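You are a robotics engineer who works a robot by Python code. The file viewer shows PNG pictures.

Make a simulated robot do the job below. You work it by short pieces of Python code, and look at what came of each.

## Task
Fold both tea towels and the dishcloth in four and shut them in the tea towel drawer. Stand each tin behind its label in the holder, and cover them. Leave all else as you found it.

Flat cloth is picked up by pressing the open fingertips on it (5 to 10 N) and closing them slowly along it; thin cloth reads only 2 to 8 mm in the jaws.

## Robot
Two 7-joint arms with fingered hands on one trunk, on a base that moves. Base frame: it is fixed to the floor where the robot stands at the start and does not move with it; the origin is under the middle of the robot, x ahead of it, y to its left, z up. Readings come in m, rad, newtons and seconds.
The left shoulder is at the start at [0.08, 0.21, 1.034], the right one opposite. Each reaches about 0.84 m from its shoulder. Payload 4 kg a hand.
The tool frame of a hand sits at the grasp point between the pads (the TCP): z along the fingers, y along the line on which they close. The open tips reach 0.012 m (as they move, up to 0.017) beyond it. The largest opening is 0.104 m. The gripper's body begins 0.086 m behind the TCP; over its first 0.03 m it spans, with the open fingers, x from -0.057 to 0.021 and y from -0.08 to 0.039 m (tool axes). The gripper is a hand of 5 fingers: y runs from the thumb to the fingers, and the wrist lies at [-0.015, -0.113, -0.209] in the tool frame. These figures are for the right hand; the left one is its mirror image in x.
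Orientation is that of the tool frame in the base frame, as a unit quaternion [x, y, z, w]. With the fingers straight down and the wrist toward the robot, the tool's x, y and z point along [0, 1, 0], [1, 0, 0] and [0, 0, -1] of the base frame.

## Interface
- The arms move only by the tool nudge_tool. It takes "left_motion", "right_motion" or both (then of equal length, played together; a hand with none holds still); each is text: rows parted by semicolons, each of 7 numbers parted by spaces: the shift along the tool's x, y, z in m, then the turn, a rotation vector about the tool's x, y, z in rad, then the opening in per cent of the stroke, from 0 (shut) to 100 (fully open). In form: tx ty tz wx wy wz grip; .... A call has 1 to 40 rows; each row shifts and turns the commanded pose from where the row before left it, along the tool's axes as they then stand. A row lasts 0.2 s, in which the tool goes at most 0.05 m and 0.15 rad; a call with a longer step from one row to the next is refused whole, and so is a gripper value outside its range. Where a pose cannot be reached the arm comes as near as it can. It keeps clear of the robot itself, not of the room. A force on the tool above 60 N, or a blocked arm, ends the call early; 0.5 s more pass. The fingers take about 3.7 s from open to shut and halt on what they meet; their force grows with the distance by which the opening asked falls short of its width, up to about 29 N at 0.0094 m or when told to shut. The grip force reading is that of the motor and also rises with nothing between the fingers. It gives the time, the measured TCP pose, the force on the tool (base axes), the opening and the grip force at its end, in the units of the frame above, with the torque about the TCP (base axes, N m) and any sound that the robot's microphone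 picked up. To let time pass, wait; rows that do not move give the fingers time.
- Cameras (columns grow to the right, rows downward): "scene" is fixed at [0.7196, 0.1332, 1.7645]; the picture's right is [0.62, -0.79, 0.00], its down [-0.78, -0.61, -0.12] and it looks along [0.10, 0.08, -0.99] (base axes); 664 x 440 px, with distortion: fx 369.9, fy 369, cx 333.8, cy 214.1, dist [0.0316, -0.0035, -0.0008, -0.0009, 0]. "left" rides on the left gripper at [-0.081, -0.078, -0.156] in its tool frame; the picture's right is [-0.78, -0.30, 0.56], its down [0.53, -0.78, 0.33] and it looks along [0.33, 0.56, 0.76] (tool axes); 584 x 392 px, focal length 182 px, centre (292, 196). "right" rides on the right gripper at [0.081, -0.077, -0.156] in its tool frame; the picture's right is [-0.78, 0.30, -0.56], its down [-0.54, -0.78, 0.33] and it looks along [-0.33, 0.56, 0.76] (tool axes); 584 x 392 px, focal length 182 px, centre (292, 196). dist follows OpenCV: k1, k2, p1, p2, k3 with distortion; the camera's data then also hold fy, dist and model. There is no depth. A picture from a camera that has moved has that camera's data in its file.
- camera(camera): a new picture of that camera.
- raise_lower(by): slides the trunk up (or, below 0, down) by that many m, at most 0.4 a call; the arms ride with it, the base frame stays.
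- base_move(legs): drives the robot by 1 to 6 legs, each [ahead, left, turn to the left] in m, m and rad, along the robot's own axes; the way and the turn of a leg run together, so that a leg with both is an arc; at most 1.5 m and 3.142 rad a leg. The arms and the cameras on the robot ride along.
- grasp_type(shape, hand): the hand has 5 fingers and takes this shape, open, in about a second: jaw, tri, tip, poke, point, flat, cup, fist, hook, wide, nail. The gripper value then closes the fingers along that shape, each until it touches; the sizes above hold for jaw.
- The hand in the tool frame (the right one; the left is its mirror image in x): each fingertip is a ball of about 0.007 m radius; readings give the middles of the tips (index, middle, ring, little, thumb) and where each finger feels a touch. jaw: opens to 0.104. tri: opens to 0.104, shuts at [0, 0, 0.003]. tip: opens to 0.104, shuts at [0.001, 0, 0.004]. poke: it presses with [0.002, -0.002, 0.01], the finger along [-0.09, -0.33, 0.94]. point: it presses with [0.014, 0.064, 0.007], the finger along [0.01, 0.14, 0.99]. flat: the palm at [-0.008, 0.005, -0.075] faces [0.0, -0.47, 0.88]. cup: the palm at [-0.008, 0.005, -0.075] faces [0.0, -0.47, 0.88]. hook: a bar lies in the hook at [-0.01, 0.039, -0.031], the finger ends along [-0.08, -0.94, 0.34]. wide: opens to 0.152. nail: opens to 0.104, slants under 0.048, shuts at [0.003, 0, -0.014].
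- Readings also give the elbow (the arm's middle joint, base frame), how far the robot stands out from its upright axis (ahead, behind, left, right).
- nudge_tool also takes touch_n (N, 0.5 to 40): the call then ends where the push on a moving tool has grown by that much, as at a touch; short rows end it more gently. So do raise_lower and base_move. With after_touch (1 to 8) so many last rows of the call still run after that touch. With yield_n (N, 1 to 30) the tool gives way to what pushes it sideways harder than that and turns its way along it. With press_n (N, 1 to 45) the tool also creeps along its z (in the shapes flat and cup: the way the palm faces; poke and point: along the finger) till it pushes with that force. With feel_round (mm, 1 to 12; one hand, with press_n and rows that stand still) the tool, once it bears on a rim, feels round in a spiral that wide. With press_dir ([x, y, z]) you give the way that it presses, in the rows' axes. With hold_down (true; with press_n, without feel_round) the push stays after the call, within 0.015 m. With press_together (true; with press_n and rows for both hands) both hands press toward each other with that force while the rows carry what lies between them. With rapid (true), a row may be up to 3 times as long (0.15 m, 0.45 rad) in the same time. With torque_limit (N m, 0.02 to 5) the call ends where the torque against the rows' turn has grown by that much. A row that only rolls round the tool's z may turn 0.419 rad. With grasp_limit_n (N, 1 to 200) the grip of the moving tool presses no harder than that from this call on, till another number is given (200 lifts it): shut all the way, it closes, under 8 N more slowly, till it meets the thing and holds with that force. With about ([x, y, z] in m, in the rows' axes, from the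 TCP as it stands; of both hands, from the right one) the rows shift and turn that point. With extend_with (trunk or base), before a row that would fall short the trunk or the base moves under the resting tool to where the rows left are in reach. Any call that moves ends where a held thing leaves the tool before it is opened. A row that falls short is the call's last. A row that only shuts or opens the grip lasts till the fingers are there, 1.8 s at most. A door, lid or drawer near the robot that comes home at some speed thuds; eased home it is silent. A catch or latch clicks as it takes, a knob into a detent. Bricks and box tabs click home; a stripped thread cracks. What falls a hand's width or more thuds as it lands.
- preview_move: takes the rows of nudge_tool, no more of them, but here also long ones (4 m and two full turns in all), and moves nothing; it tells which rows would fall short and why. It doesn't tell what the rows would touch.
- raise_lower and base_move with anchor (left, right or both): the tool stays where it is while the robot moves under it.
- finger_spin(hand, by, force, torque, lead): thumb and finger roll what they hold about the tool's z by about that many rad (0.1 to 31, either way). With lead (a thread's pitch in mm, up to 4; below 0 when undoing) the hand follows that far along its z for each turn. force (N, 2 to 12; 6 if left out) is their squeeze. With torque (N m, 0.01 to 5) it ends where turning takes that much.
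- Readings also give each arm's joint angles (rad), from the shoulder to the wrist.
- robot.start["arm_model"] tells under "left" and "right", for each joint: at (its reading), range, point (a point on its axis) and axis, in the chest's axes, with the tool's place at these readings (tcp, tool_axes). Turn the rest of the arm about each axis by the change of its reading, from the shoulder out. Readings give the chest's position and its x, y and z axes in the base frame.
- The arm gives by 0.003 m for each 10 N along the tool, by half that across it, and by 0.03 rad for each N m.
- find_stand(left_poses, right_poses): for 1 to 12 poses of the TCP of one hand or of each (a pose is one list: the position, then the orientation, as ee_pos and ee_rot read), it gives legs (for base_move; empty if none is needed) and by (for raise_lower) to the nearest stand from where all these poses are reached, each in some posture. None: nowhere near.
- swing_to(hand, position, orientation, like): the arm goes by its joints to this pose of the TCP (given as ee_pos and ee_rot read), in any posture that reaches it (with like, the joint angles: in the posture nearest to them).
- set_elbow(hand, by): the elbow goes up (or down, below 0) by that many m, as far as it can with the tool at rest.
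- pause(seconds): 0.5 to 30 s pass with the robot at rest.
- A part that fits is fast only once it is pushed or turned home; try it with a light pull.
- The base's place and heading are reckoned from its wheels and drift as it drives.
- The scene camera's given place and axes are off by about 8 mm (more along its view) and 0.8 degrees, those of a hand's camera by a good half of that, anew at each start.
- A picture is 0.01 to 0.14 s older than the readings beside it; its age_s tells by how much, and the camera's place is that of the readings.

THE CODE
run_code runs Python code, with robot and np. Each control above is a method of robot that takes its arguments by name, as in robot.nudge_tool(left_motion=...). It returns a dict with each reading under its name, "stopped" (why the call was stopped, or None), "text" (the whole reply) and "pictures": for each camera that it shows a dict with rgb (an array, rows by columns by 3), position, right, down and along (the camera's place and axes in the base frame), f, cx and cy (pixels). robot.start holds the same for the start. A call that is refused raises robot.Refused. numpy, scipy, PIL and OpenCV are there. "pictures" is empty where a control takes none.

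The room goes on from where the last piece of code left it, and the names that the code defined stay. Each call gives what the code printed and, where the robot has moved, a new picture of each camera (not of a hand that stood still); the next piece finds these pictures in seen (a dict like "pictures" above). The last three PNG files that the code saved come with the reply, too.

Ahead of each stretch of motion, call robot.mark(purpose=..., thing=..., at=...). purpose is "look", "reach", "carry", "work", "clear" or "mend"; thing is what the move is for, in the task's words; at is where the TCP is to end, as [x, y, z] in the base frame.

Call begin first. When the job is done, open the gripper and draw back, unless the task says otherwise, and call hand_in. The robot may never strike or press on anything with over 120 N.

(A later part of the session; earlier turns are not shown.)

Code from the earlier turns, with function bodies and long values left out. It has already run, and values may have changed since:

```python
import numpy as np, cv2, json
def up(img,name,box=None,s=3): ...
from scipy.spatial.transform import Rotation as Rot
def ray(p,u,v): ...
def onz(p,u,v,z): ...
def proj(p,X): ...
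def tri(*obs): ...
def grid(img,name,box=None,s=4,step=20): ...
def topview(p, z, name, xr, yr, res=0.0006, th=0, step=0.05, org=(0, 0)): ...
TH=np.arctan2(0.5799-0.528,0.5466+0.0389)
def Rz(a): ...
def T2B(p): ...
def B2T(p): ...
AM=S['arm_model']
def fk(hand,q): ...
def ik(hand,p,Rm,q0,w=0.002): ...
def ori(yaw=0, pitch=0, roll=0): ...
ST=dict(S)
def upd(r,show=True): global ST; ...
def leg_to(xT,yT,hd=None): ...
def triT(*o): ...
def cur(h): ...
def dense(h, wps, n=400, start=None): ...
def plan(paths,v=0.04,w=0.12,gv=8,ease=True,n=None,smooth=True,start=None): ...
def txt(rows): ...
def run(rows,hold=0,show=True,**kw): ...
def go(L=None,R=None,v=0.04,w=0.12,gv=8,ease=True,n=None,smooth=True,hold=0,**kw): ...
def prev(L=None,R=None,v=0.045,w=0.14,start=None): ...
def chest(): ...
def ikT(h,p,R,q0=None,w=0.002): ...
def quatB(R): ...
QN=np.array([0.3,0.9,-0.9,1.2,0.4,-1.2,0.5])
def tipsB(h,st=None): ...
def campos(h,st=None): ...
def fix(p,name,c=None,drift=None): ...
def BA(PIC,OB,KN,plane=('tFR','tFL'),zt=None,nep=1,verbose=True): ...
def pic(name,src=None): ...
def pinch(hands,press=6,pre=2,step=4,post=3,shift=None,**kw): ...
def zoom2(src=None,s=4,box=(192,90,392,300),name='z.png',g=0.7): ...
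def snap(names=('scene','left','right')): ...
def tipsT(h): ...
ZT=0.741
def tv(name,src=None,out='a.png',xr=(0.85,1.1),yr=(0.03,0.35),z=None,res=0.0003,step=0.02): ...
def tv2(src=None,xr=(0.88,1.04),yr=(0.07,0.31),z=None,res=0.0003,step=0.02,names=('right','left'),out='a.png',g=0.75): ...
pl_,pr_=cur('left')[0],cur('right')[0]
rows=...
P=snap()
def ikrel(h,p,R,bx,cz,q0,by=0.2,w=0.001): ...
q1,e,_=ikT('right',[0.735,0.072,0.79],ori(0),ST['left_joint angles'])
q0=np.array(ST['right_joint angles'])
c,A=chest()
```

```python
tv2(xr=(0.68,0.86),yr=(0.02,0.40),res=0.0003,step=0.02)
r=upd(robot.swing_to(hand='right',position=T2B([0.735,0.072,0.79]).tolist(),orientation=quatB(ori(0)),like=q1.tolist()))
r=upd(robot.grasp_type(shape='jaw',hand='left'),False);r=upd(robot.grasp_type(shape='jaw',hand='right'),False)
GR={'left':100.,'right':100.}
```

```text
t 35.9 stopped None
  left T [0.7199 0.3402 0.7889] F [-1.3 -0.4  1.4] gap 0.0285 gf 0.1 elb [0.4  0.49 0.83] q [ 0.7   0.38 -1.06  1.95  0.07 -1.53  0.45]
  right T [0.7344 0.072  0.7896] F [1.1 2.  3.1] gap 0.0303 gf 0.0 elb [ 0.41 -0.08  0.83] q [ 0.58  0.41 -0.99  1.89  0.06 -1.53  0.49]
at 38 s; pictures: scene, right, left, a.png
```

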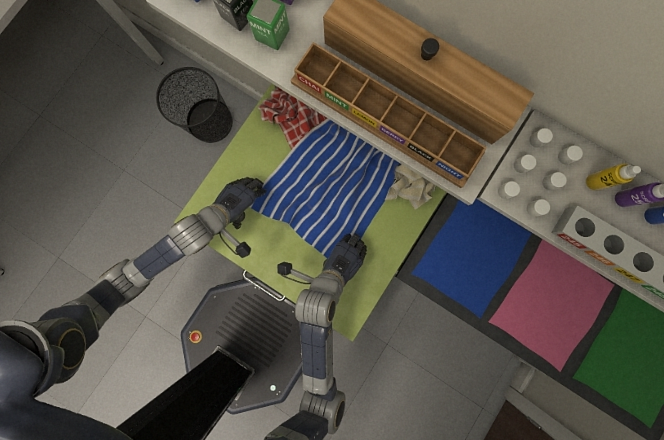

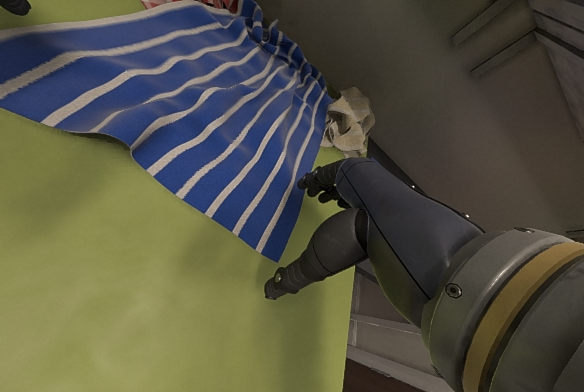

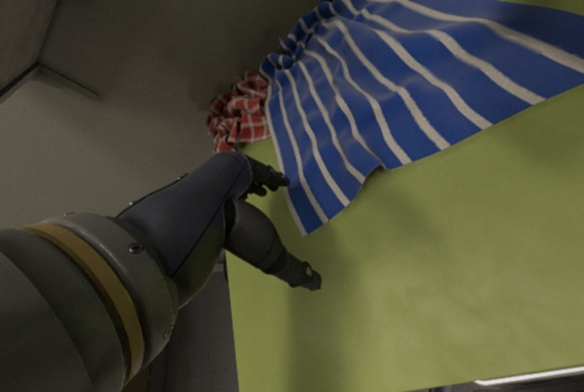

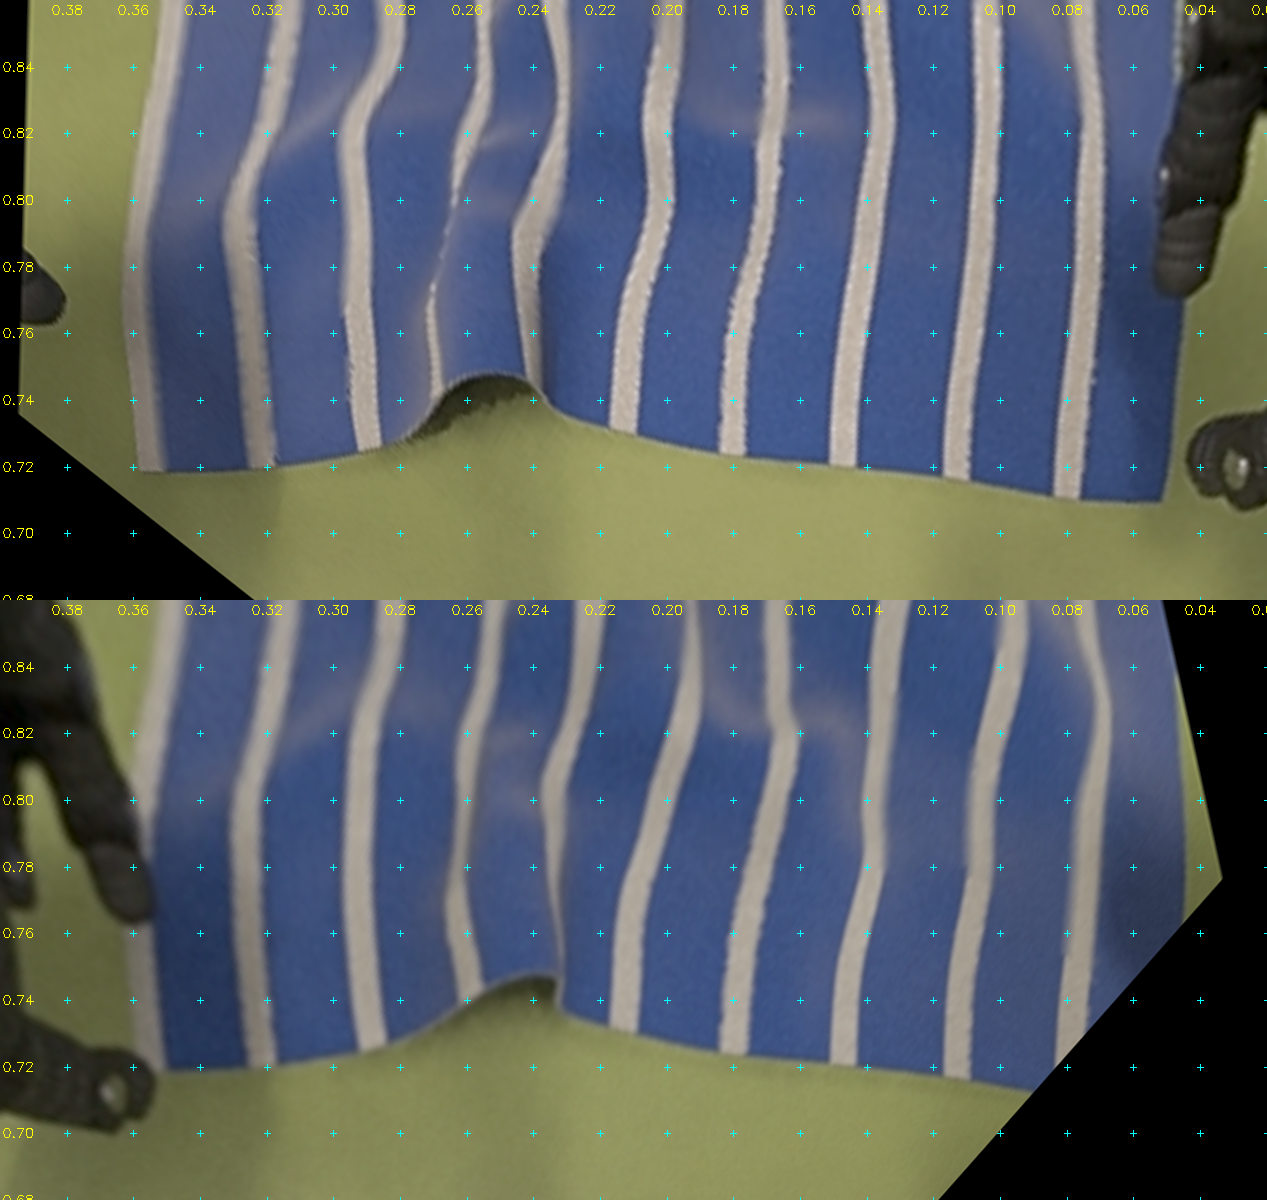

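```python
r=go(L=[([0.75,0.34,0.775],ori(0),55),([0.756,0.340,0.758],ori(0),42)],R=[([0.745,0.069,0.775],ori(0),55),([0.746,0.069,0.758],ori(0),42)],gv=6,hold=1,show=False)
r=go(L=[([0.756,0.340,0.7525],ori(0))],R=[([0.746,0.069,0.7525],ori(0))],v=0.004,ease=False)
print(r['left_fingertips'],r['right_fingertips'])
r=pinch(['left','right'],press=7,pre=3,step=4.2,post=3,grasp_limit_n=12)
print(r['left_fingertips'],r['right_fingertips']);print([l for l in r['text'].split('\n') if 'touch' in l or 'mean' in l])
P=snap();zoom2(P,s=6,box=(230,160,360,290))
```

```text
t 44.2 stopped None
  left T [0.7558 0.3401 0.7531] F [-1.7  0.9  2.2] gap 0.0428 gf 0.2 elb [0.41 0.49 0.84] q [ 0.66  0.41 -1.05  1.76  0.08 -1.38  0.48]
  right T [0.7458 0.0684 0.7531] F [-0.5  2.   3.2] gap 0.0433 gf 0.1 elb [ 0.39 -0.08  0.83] q [ 0.61  0.35 -1.    1.8   0.02 -1.39  0.44]
  >> ["left joints allow a turn about the tool's z of: [3.491, -1.222]", "right joints allow a turn about the tool's z of: [1.222, -3.665]"]
[[-0.0061, 0.029, 0.0041], [0.0107, 0.0291, 0.0041], [0.0266, 0.0303, -0.0002], [0.0434, 0.0321, -0.0116], [-0.0005, -0.0296, 0.0042]] [[0.0066, 0.0292, 0.0041], [-0.0108, 0.0291, 0.0042], [-0.0268, 0.0282, 0.0001], [-0.0439, 0.0308, -0.0113], [-0.0003, -0.0302, 0.0033]]
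t 46.1 stopped stopped in row 5 (left hand): the held thing left the tool; the commanded pose is now the measured one
  left T [0.7569 0.3407 0.7528] F [-2.3  0.3  5.9] gap 0.034 gf 0.0 elb [0.4  0.49 0.84] q [ 0.67  0.4  -1.06  1.76  0.08 -1.36  0.47]
  right T [0.7462 0.0675 0.7517] F [-0.2  2.6  2.6] gap 0.025 gf 7.2 elb [ 0.39 -0.08  0.83] q [ 0.62  0.34 -1.    1.79  0.02 -1.38  0.44]
  >> ["left joints allow a turn about the tool's z of: [3.491, -1.222]", "right joints allow a turn about the tool's z of: [1.222, -3.665]", 'stopped in row 5 (left hand): the held thing left the tool; the commanded pose is now the measured one']
[[-0.0062, 0.0252, 0.0048], [0.0115, 0.0245, 0.0042], [0.0277, 0.0245, 0.0009], [0.0427, 0.0265, -0.0119], [-0.0004, -0.0253, 0.0028]] [[0.0062, 0.0172, 0.0033], [-0.0115, 0.0186, 0.0024], [-0.0268, 0.0164, 0.0], [-0.0426, 0.0172, -0.0122], [0.0015, -0.0145, 0.0004]]
['left_mean force: [-1.64, 0.39, 5.06]', 'right_mean force: [-0.64, 1.84, 5.13]']
at 46 s; pictures: scene, right, left, z.png
```

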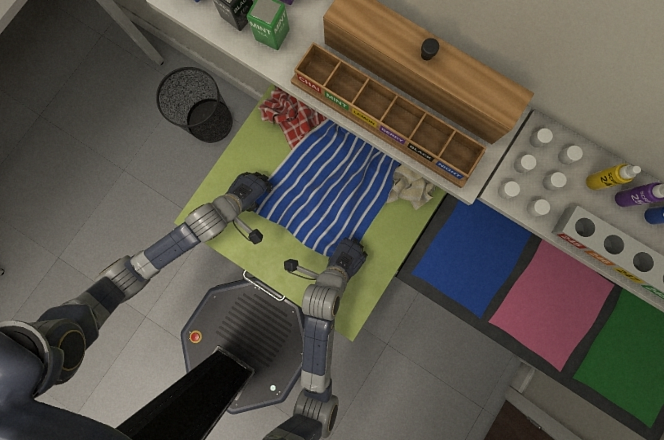

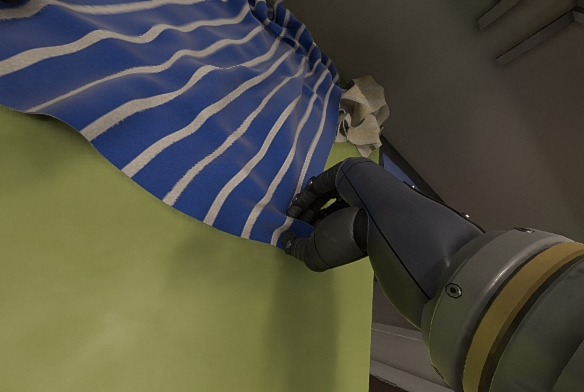

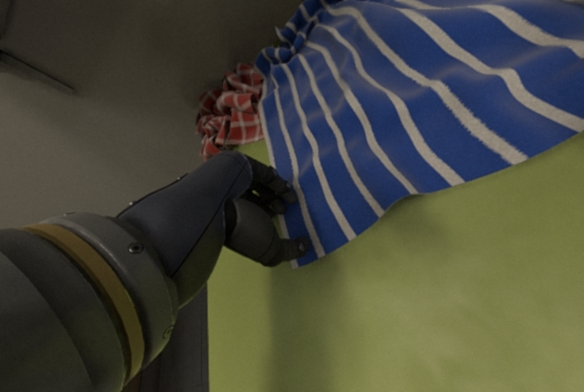

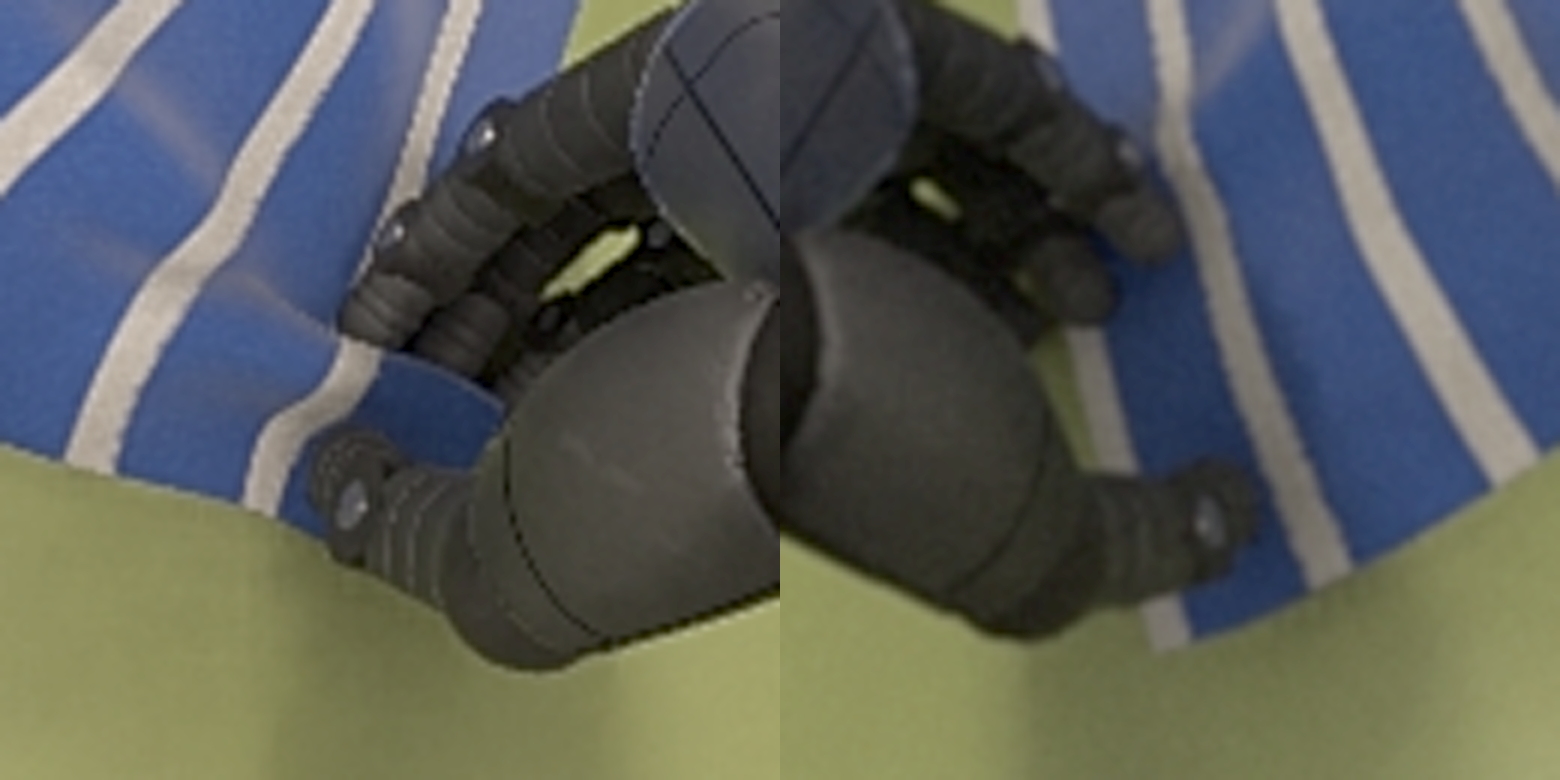

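```python
GR={'left':32.,'right':23.}
rows={}
tl_=Rot.from_matrix(ori(0).T@ori(0,3)).as_rotvec()
rows['left']=[np.r_[0,0,0,tl_,32.]]+[np.r_[np.zeros(6),32.]]+[np.r_[np.zeros(6),g] for g in (27,22,17,12,6,0,0,0)]
rows['right']=[np.r_[np.zeros(6),g] for g in (23,23,19,15,11,6,0,0,0,0)]
r=run(rows,press_n=8,grasp_limit_n=12)
print(r['left_fingertips'],r['right_fingertips']);print([l for l in r['text'].split('\n') if 'touch' in l or 'mean' in l])
P=snap();zoom2(P,s=6,box=(230,160,360,290))
```

```text
t 49.9 stopped None
  left T [0.7581 0.3413 0.7511] F [1.1 0.5 9.3] gap 0.0083 gf 11.7 elb [0.39 0.48 0.83] q [ 0.7   0.34 -1.08  1.78  0.01 -1.29  0.45]
  right T [0.7461 0.0682 0.7518] F [-0.1  1.4  7.3] gap 0.007 gf 12.2 elb [ 0.39 -0.08  0.83] q [ 0.61  0.34 -1.    1.79  0.02 -1.37  0.44]
  >> ["left joints allow a turn about the tool's z of: [3.665, -1.396]", "right joints allow a turn about the tool's z of: [1.222, -3.665]"]
[[-0.0059, 0.0086, 0.0031], [0.0111, 0.0087, 0.0026], [0.0269, 0.005, 0.0003], [0.0432, 0.0071, -0.0118], [-0.001, -0.0056, 0.0011]] [[0.0048, 0.0093, 0.003], [-0.0112, 0.0085, 0.0027], [-0.027, 0.0049, 0.0], [-0.0429, 0.0067, -0.0117], [0.0004, -0.0056, 0.001]]
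['left_mean force: [0.18, 0.16, 7.28]', 'right_mean force: [0.13, 1.38, 7.85]']
at 50 s; pictures: scene, right, left, z.png
```

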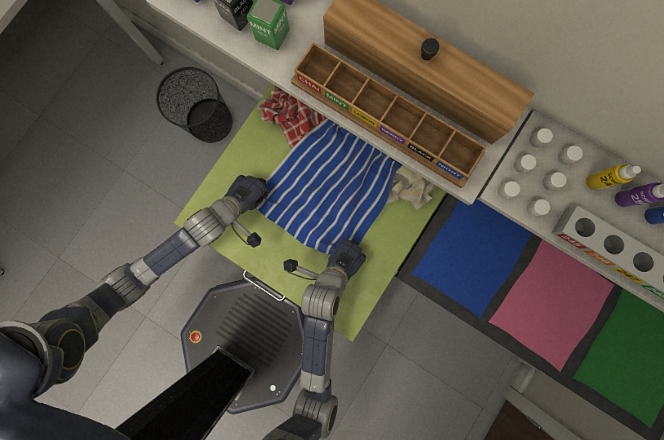

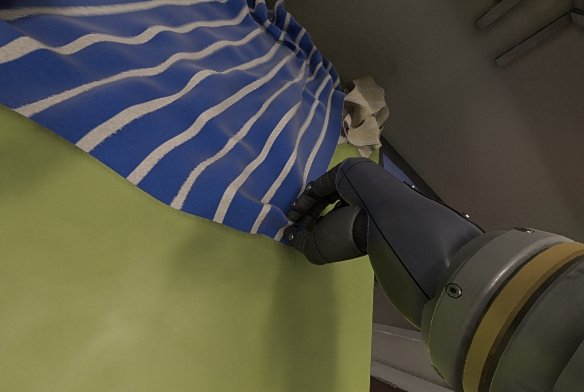

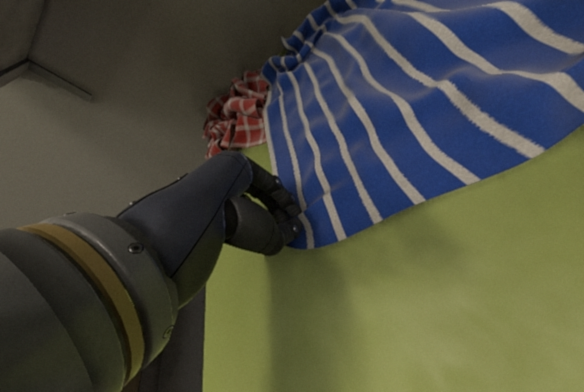

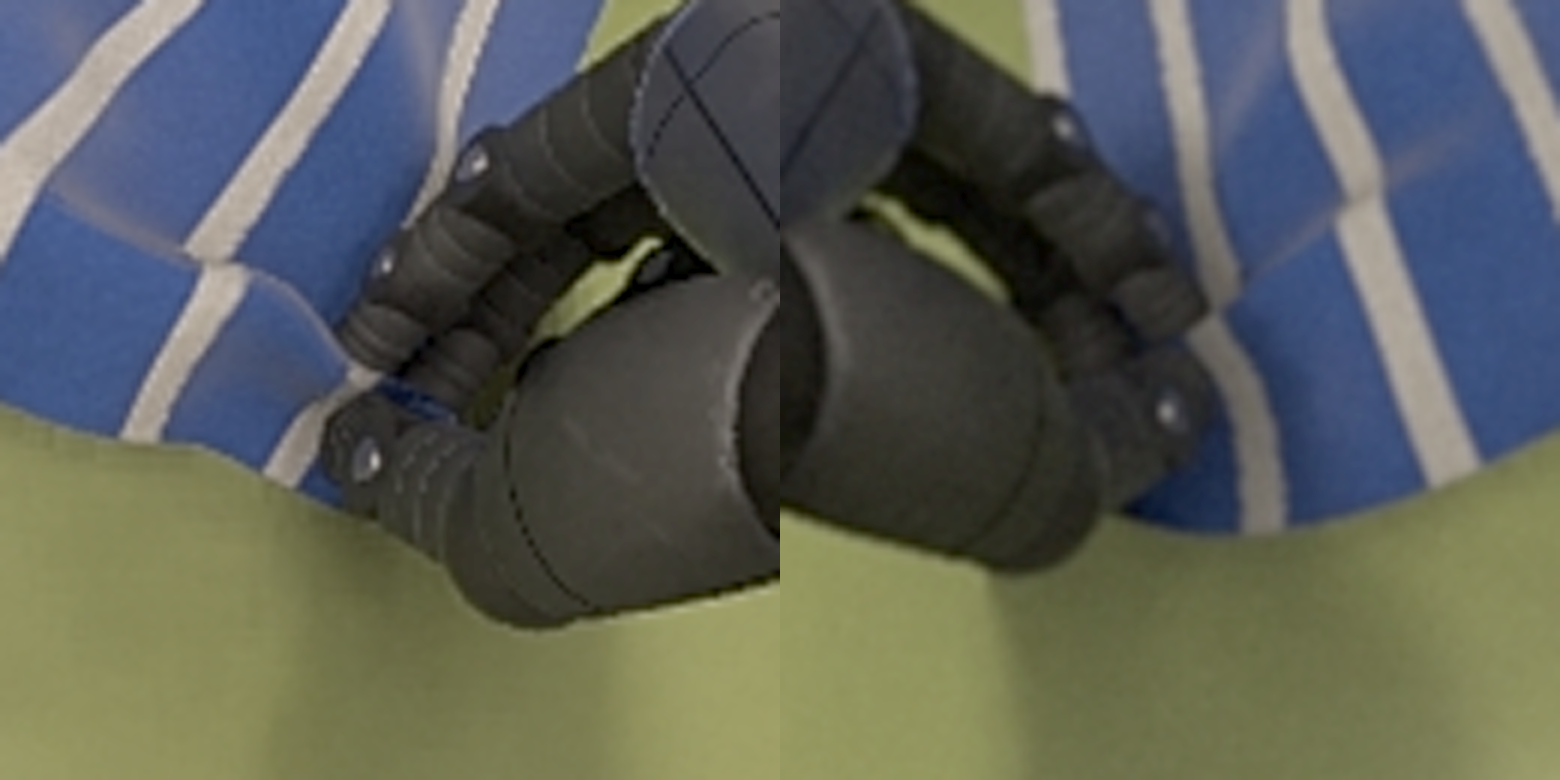

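```python
robot.mark(purpose='work',thing='blue tea towel',at=T2B([0.63,0.06,1.24]).tolist())
r=go(L=[([0.756,0.343,0.775],ori(0,2)),([0.735,0.349,0.86],ori(0,8))],R=[([0.746,0.066,0.775],ori(0,1)),([0.735,0.061,0.86],ori(0,8))],v=0.02)
if not r['stopped'] and min(r['left_finger_gap'],r['right_finger_gap'])>0.003:
    r=upd(robot.raise_lower(by=0.24))
```

```text
t 52.0 stopped None
  left T [0.7344 0.3484 0.8557] F [ 0.   1.6 -0.8] gap 0.0004 gf 12.9 elb [0.42 0.5  0.84] q [ 0.66  0.5  -1.    2.06  0.12 -1.6   0.48]
  right T [0.7354 0.061  0.8571] F [ 0.8  1.3 -1. ] gap 0.0063 gf 12.7 elb [ 0.42 -0.09  0.84] q [ 0.56  0.46 -0.92  2.05  0.05 -1.6   0.47]
  >> ["left joints allow a turn about the tool's z of: [3.84, -0.698]", "right joints allow a turn about the tool's z of: [0.698, -4.014]"]
at 52 s; pictures: scene, right, left
```

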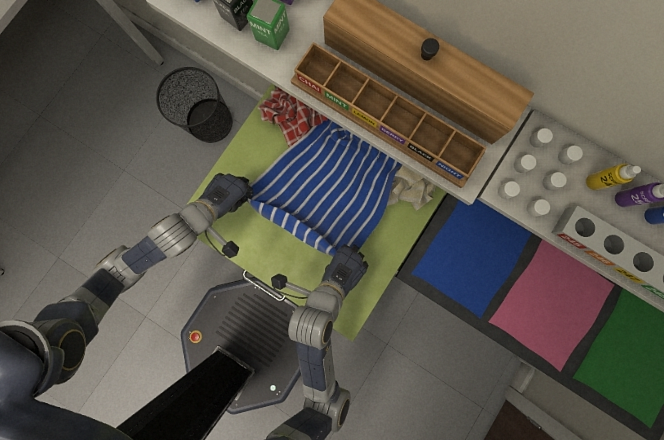

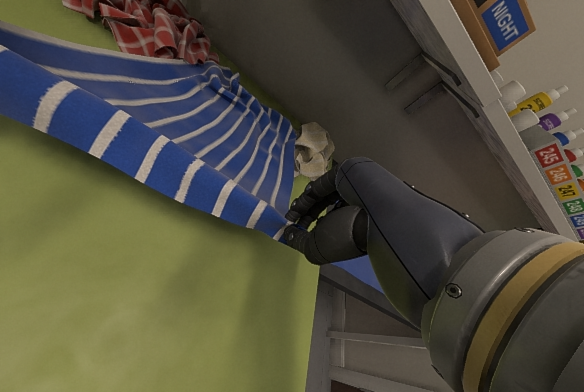

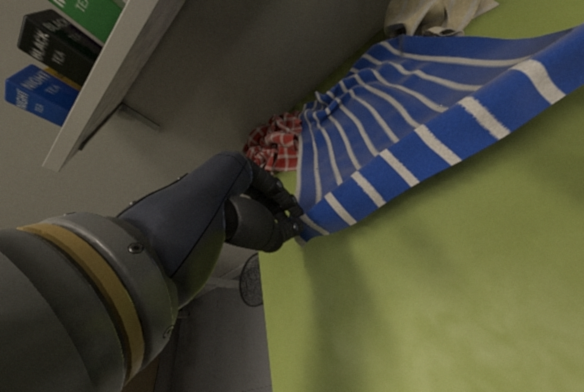

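```python
print(r['left_fingertips'],r['right_fingertips']);print([l for l in r['text'].split('\n') if 'touch' in l or 'feel' in l]);print(r.keys())
zoom2(s=6,box=(230,160,360,290))
grid(seen['scene']['rgb'],'a.png',(200,90,450,300),6,10)
```

```text
[[-0.0077, 0.0076, 0.005], [0.0107, 0.0049, 0.0031], [0.027, 0.0009, 0.0], [0.0432, 0.0034, -0.0124], [-0.0027, -0.0054, 0.0032]] [[0.0048, 0.0093, 0.003], [-0.0112, 0.0085, 0.0027], [-0.027, 0.0049, 0.0], [-0.0429, 0.0067, -0.0117], [0.0004, -0.0056, 0.001]]
[]
dict_keys(['stopped', 'text', 't', 'left_ee_pos', 'left_ee_rot', 'left_wrist_force', 'left_torque', 'left_finger_gap', 'left_finger_force', 'left_shape', 'left_fingertips', 'left_joint angles', 'left_elbow', 'right_ee_pos', 'right_ee_rot', 'right_wrist_force', 'right_torque', 'right_finger_gap', 'right_finger_force', 'right_shape', 'right_fingertips', 'right_joint angles', 'right_elbow', "left joints allow a turn about the tool's z of", "right joints allow a turn about the tool's z of", 'trunk travel left (down, up)', 'robot x, y, heading', 'stands out', 'chest position', 'chest axes', 'pictures'])
at 52 s; pictures: z.png, a.png
```

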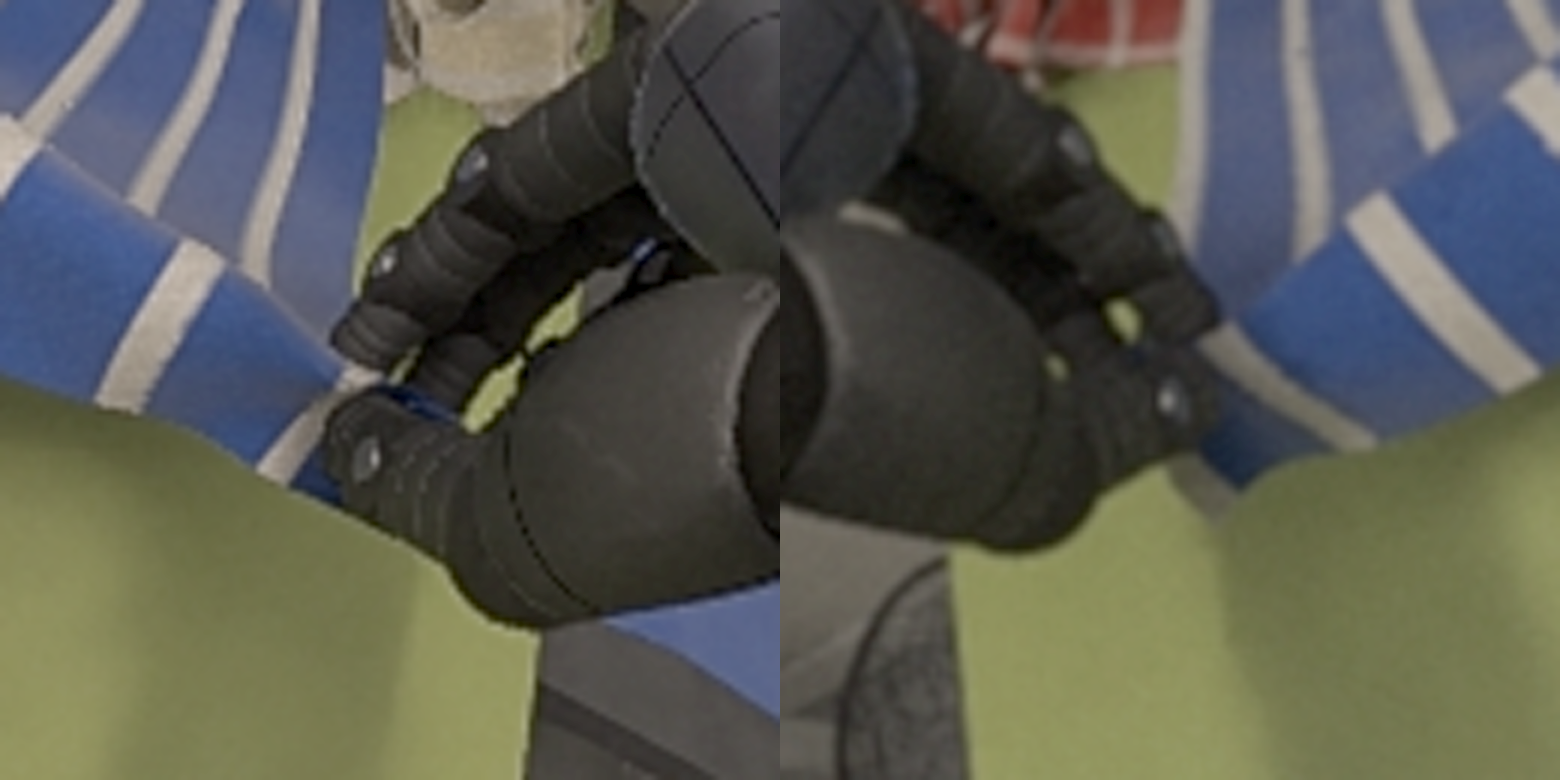

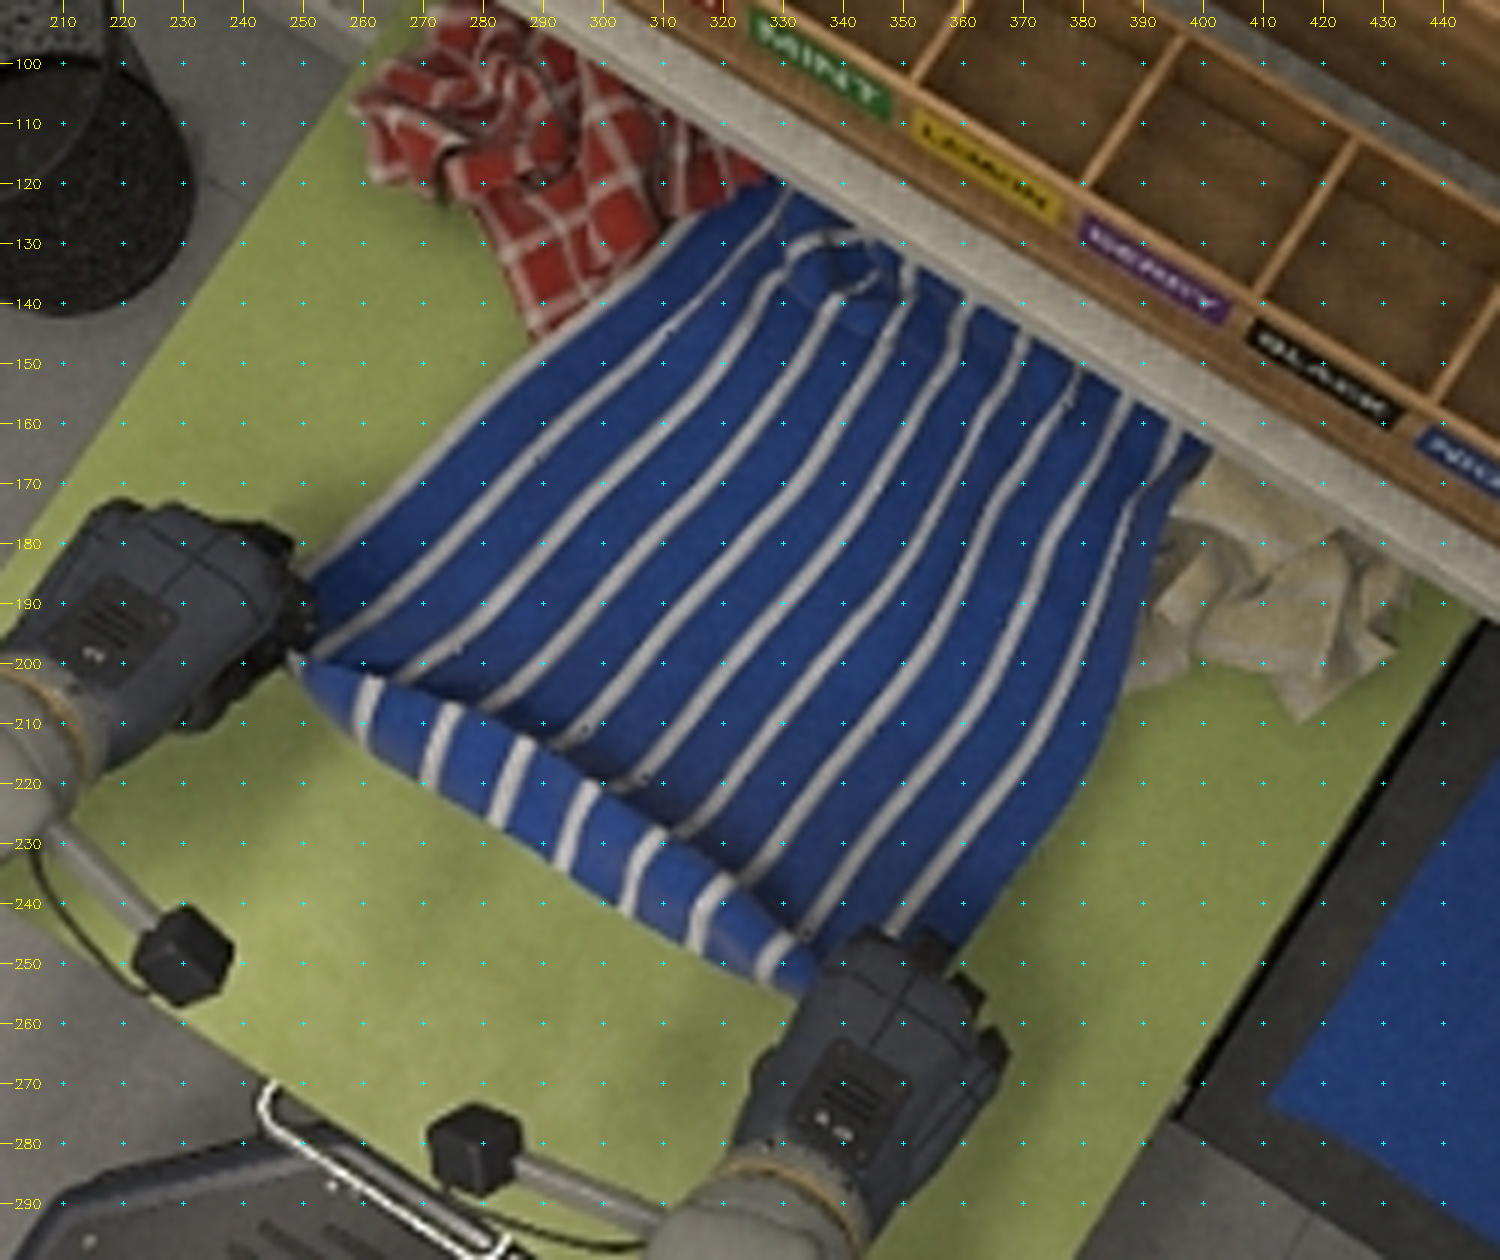

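```python
r=go(L=[([0.735,0.345,0.88],ori(0,10))],R=[([0.735,0.063,0.88],ori(0,10))],v=0.015)
r=upd(robot.raise_lower(by=0.24))
```

```text
t 53.4 stopped None
  left T [0.7353 0.345  0.8797] F [-0.1  0.6 -0.6] gap 0.0004 gf 12.2 elb [0.44 0.51 0.85] q [ 0.63  0.54 -0.98  2.09  0.11 -1.63  0.51]
  right T [0.7345 0.0634 0.8801] F [ 0.3  1.7 -1.7] gap 0.0063 gf 12.2 elb [ 0.44 -0.1   0.85] q [ 0.56  0.52 -0.92  2.09  0.08 -1.65  0.5 ]
  >> ["left joints allow a turn about the tool's z of: [4.014, -0.698]", "right joints allow a turn about the tool's z of: [0.698, -4.014]"]
t 57.1 stopped None
  left T [0.7362 0.3451 1.1185] F [-1.4  0.3 -0.2] gap 0.0004 gf 12.4 elb [0.44 0.51 1.09] q [ 0.63  0.54 -0.98  2.09  0.11 -1.63  0.51]
  right T [0.736  0.0631 1.1191] F [-0.   0.6  0.6] gap 0.0063 gf 12.2 elb [ 0.44 -0.1   1.09] q [ 0.55  0.52 -0.92  2.09  0.08 -1.65  0.5 ]
at 57 s; pictures: scene, right, left
```

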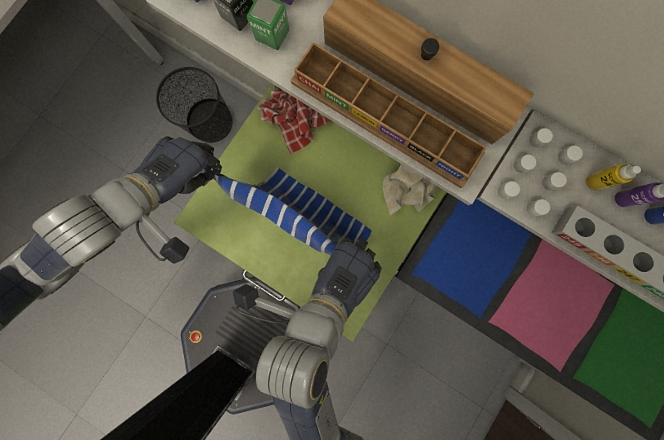

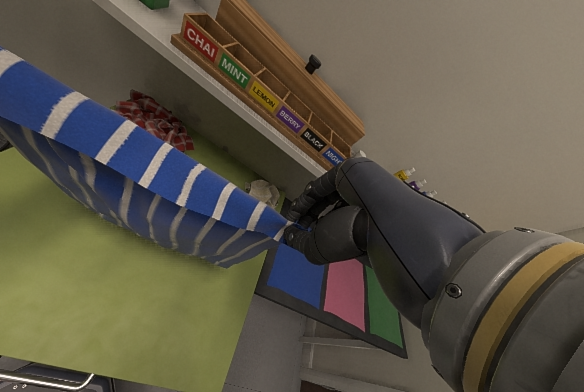

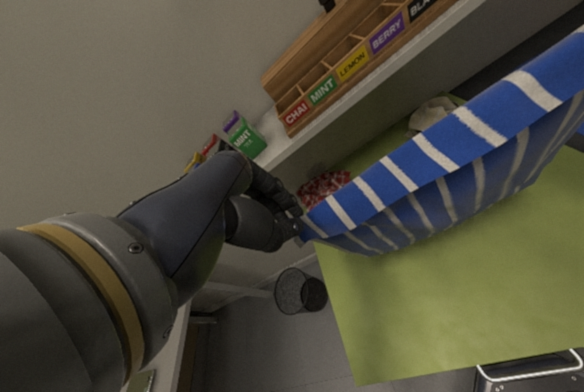

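```python
P3=dict(seen)
topview(pic('scene'),ZT,'a.png',(0.55,1.1),(-0.12,0.55),res=0.0005,th=TH)
grid(seen['right']['rgb'],'b.png',(0,100,320,300),5,20)
grid(seen['left']['rgb'],'c.png',(280,60,584,290),5,20)
```

```text
at 57 s; pictures: a.png, b.png, c.png
```

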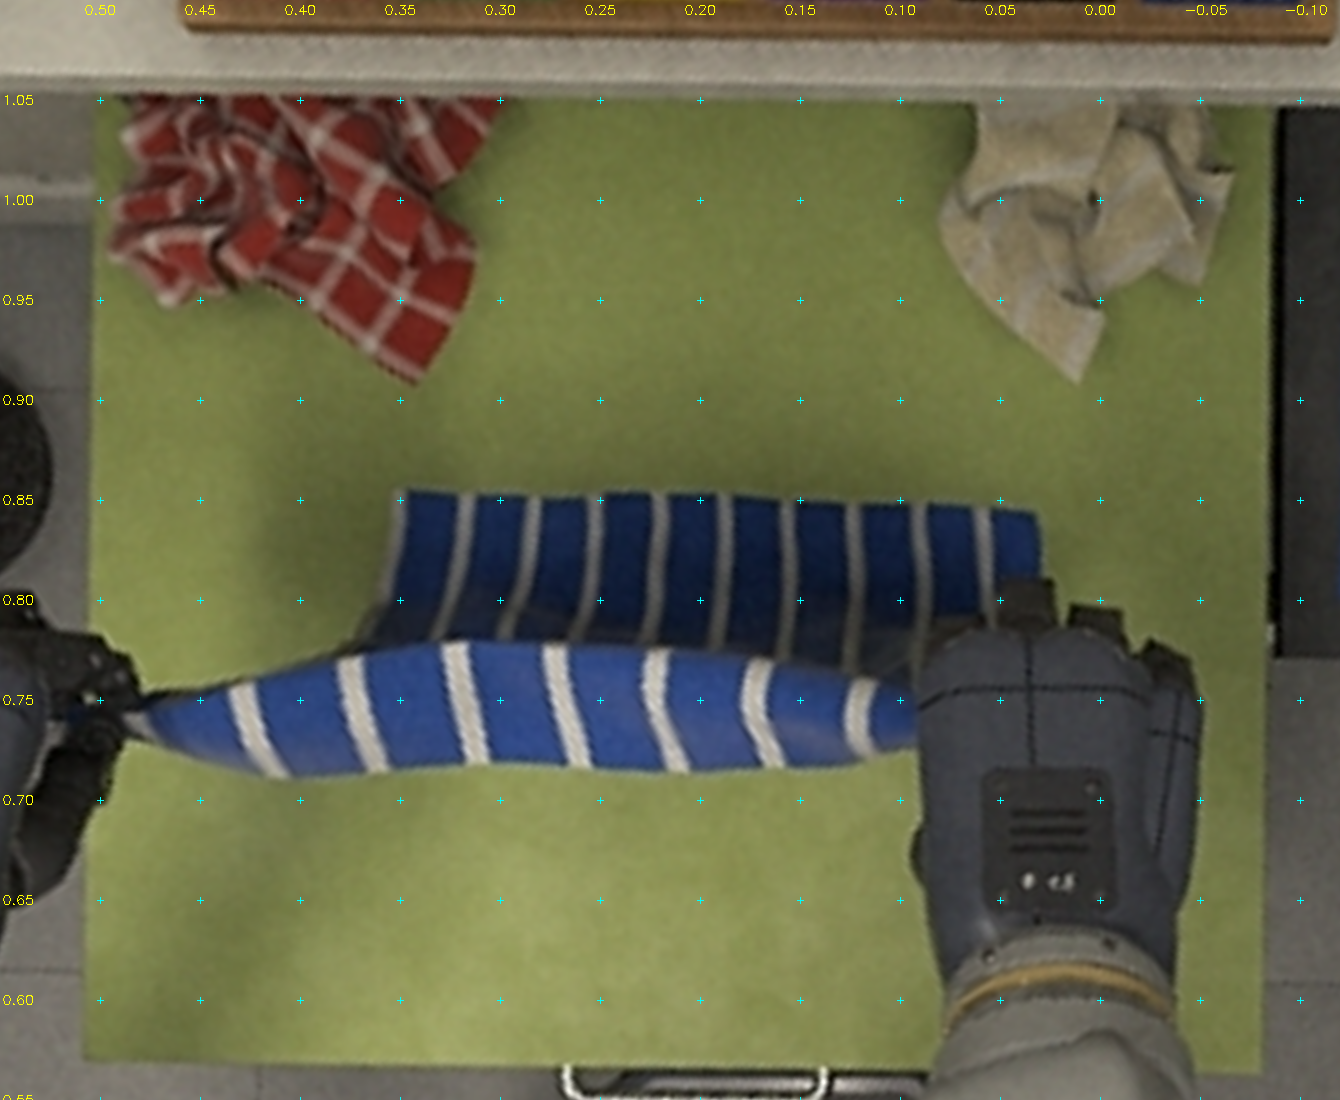

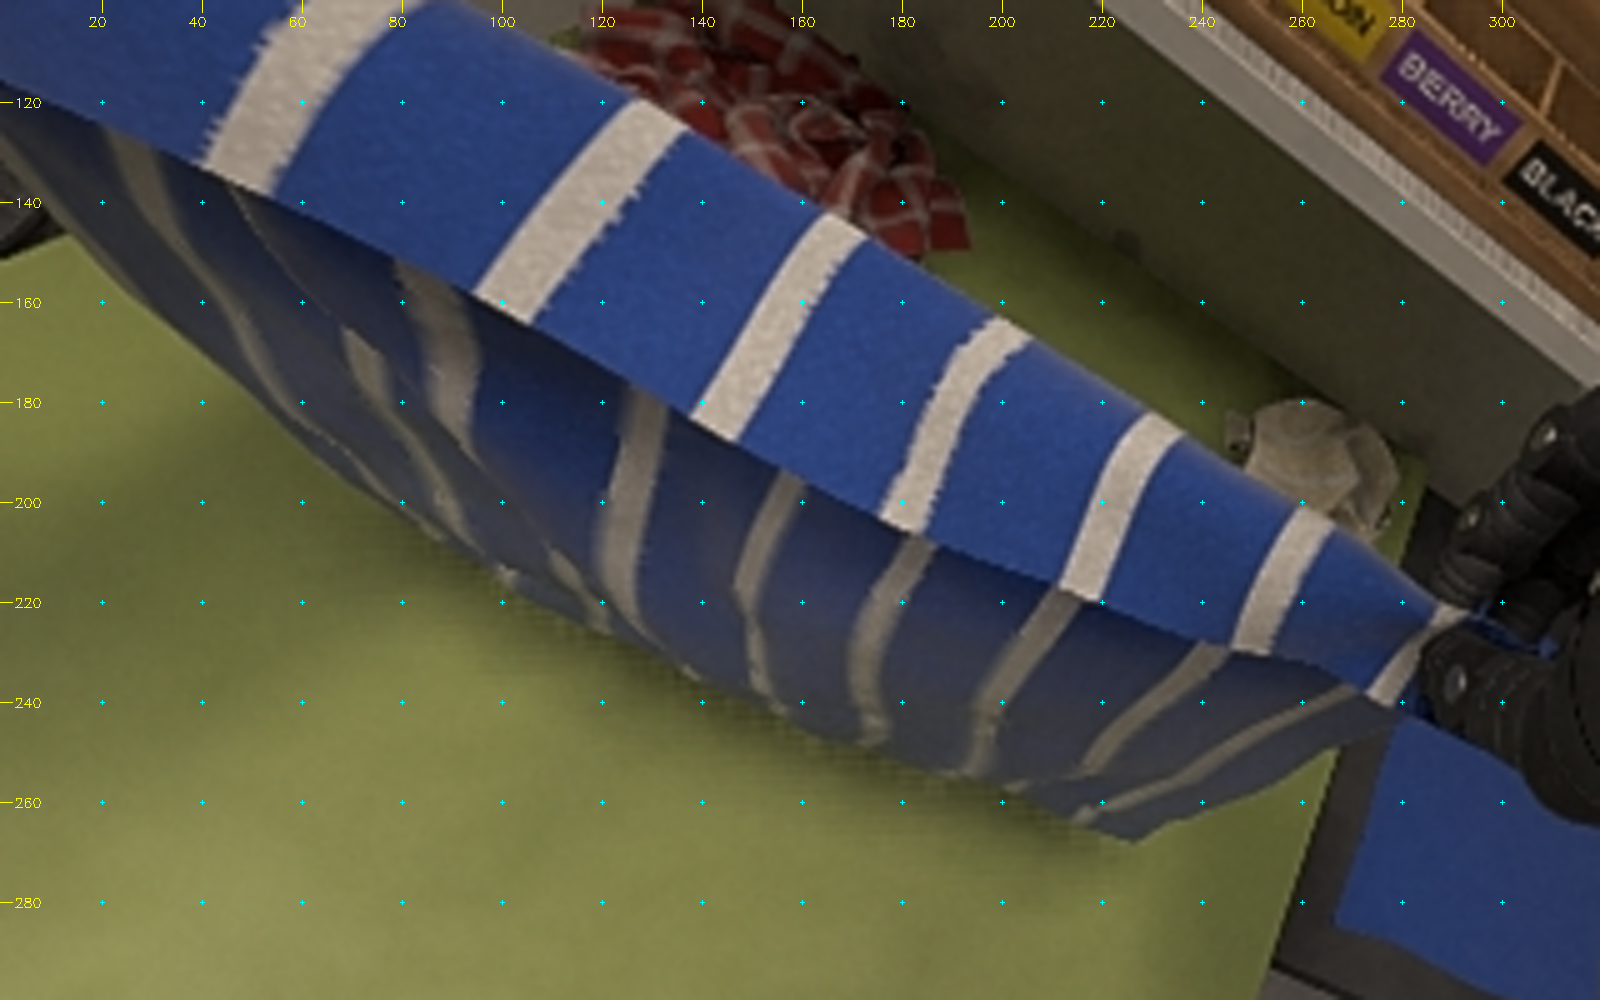

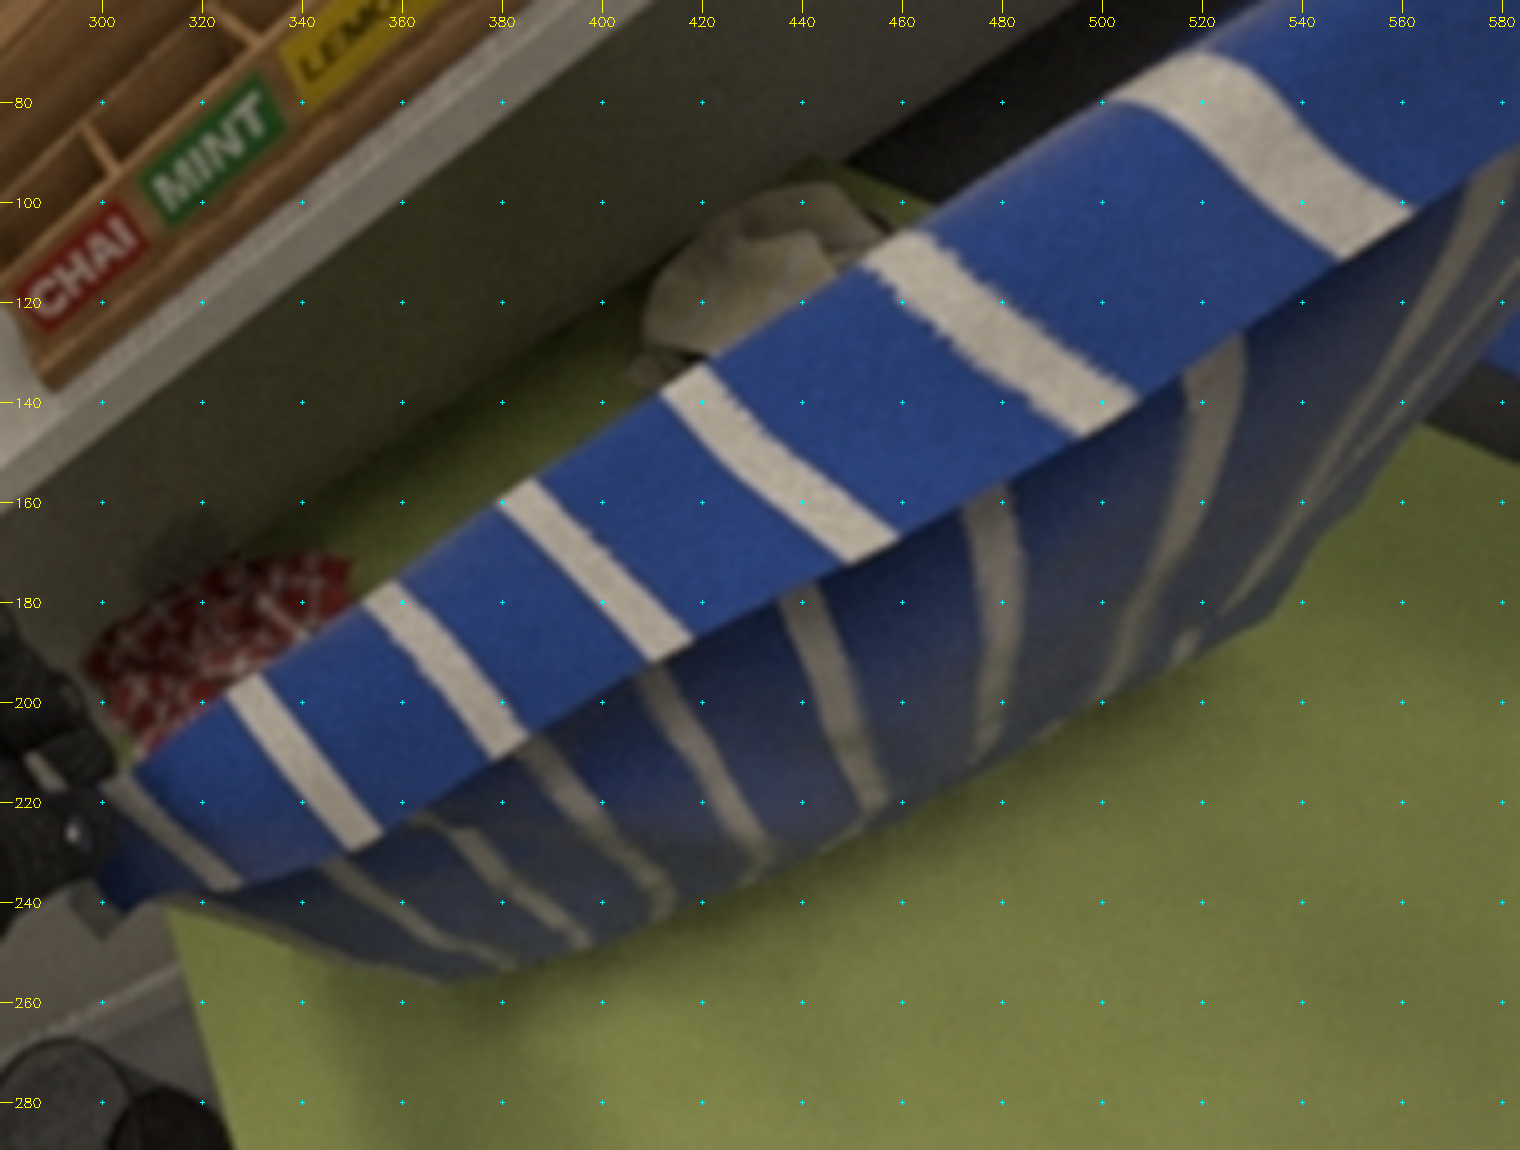

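```python
r=upd(robot.base_move(legs=[[-0.10,0,0]]));print(r['robot x, y, heading'])
Lp=[([0.615,0.349,1.19],ori(0,16)),([0.595,0.351,1.232],ori(0,20))];Rp=[([0.615,0.067,1.19],ori(0,16)),([0.595,0.069,1.232],ori(0,20))]
pv=prev(Lp,Rp)
if 'every row is in reach' in pv['text']:
    r=go(L=Lp,R=Rp,v=0.02,hold=3)
```

```text
t 59.6 stopped None
  left T [0.6341 0.3445 1.1201] F [-1.1  0.9  1.8] gap 0.0004 gf 12.1 elb [0.34 0.51 1.09] q [ 0.63  0.54 -0.98  2.1   0.1  -1.62  0.51]
  right T [0.6334 0.0624 1.1199] F [-0.1  1.9  0.7] gap 0.0063 gf 11.8 elb [ 0.34 -0.1   1.09] q [ 0.55  0.52 -0.92  2.09  0.08 -1.65  0.5 ]
[0.1314, 0.2172, 0.09]
every row is in reach
left fingertips at the last pose, as now bent (base frame): [[0.572, 0.397, 1.23], [0.567, 0.414, 1.231], [0.561, 0.43, 1.232], [0.557, 0.446, 1.244], [0.558, 0.4, 1.228]]
right fingertips at the last pose, as now bent (base frame): [[0.596, 0.128, 1.232], [0.598, 0.112, 1.232], [0.594, 0.095, 1.233], [0.594, 0.079, 1.245], [0.582, 0.122, 1.228]]
t 62.3 stopped None
  left T [0.596  0.3508 1.2313] F [-0.7  1.5  0.4] gap 0.0004 gf 12.3 elb [0.4  0.52 1.14] q [ 0.52  0.8  -0.81  2.35  0.22 -1.94  0.6 ]
  right T [0.5962 0.0693 1.2317] F [ 1.4  1.2 -1.6] gap 0.0063 gf 11.8 elb [ 0.41 -0.1   1.13] q [ 0.4   0.8  -0.79  2.33  0.14 -1.98  0.62]
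  >> ["left joints allow a turn about the tool's z of: [3.665, -0.175]", "right joints allow a turn about the tool's z of: [0.0, -3.84]"]
at 63 s; pictures: scene, right, left
```

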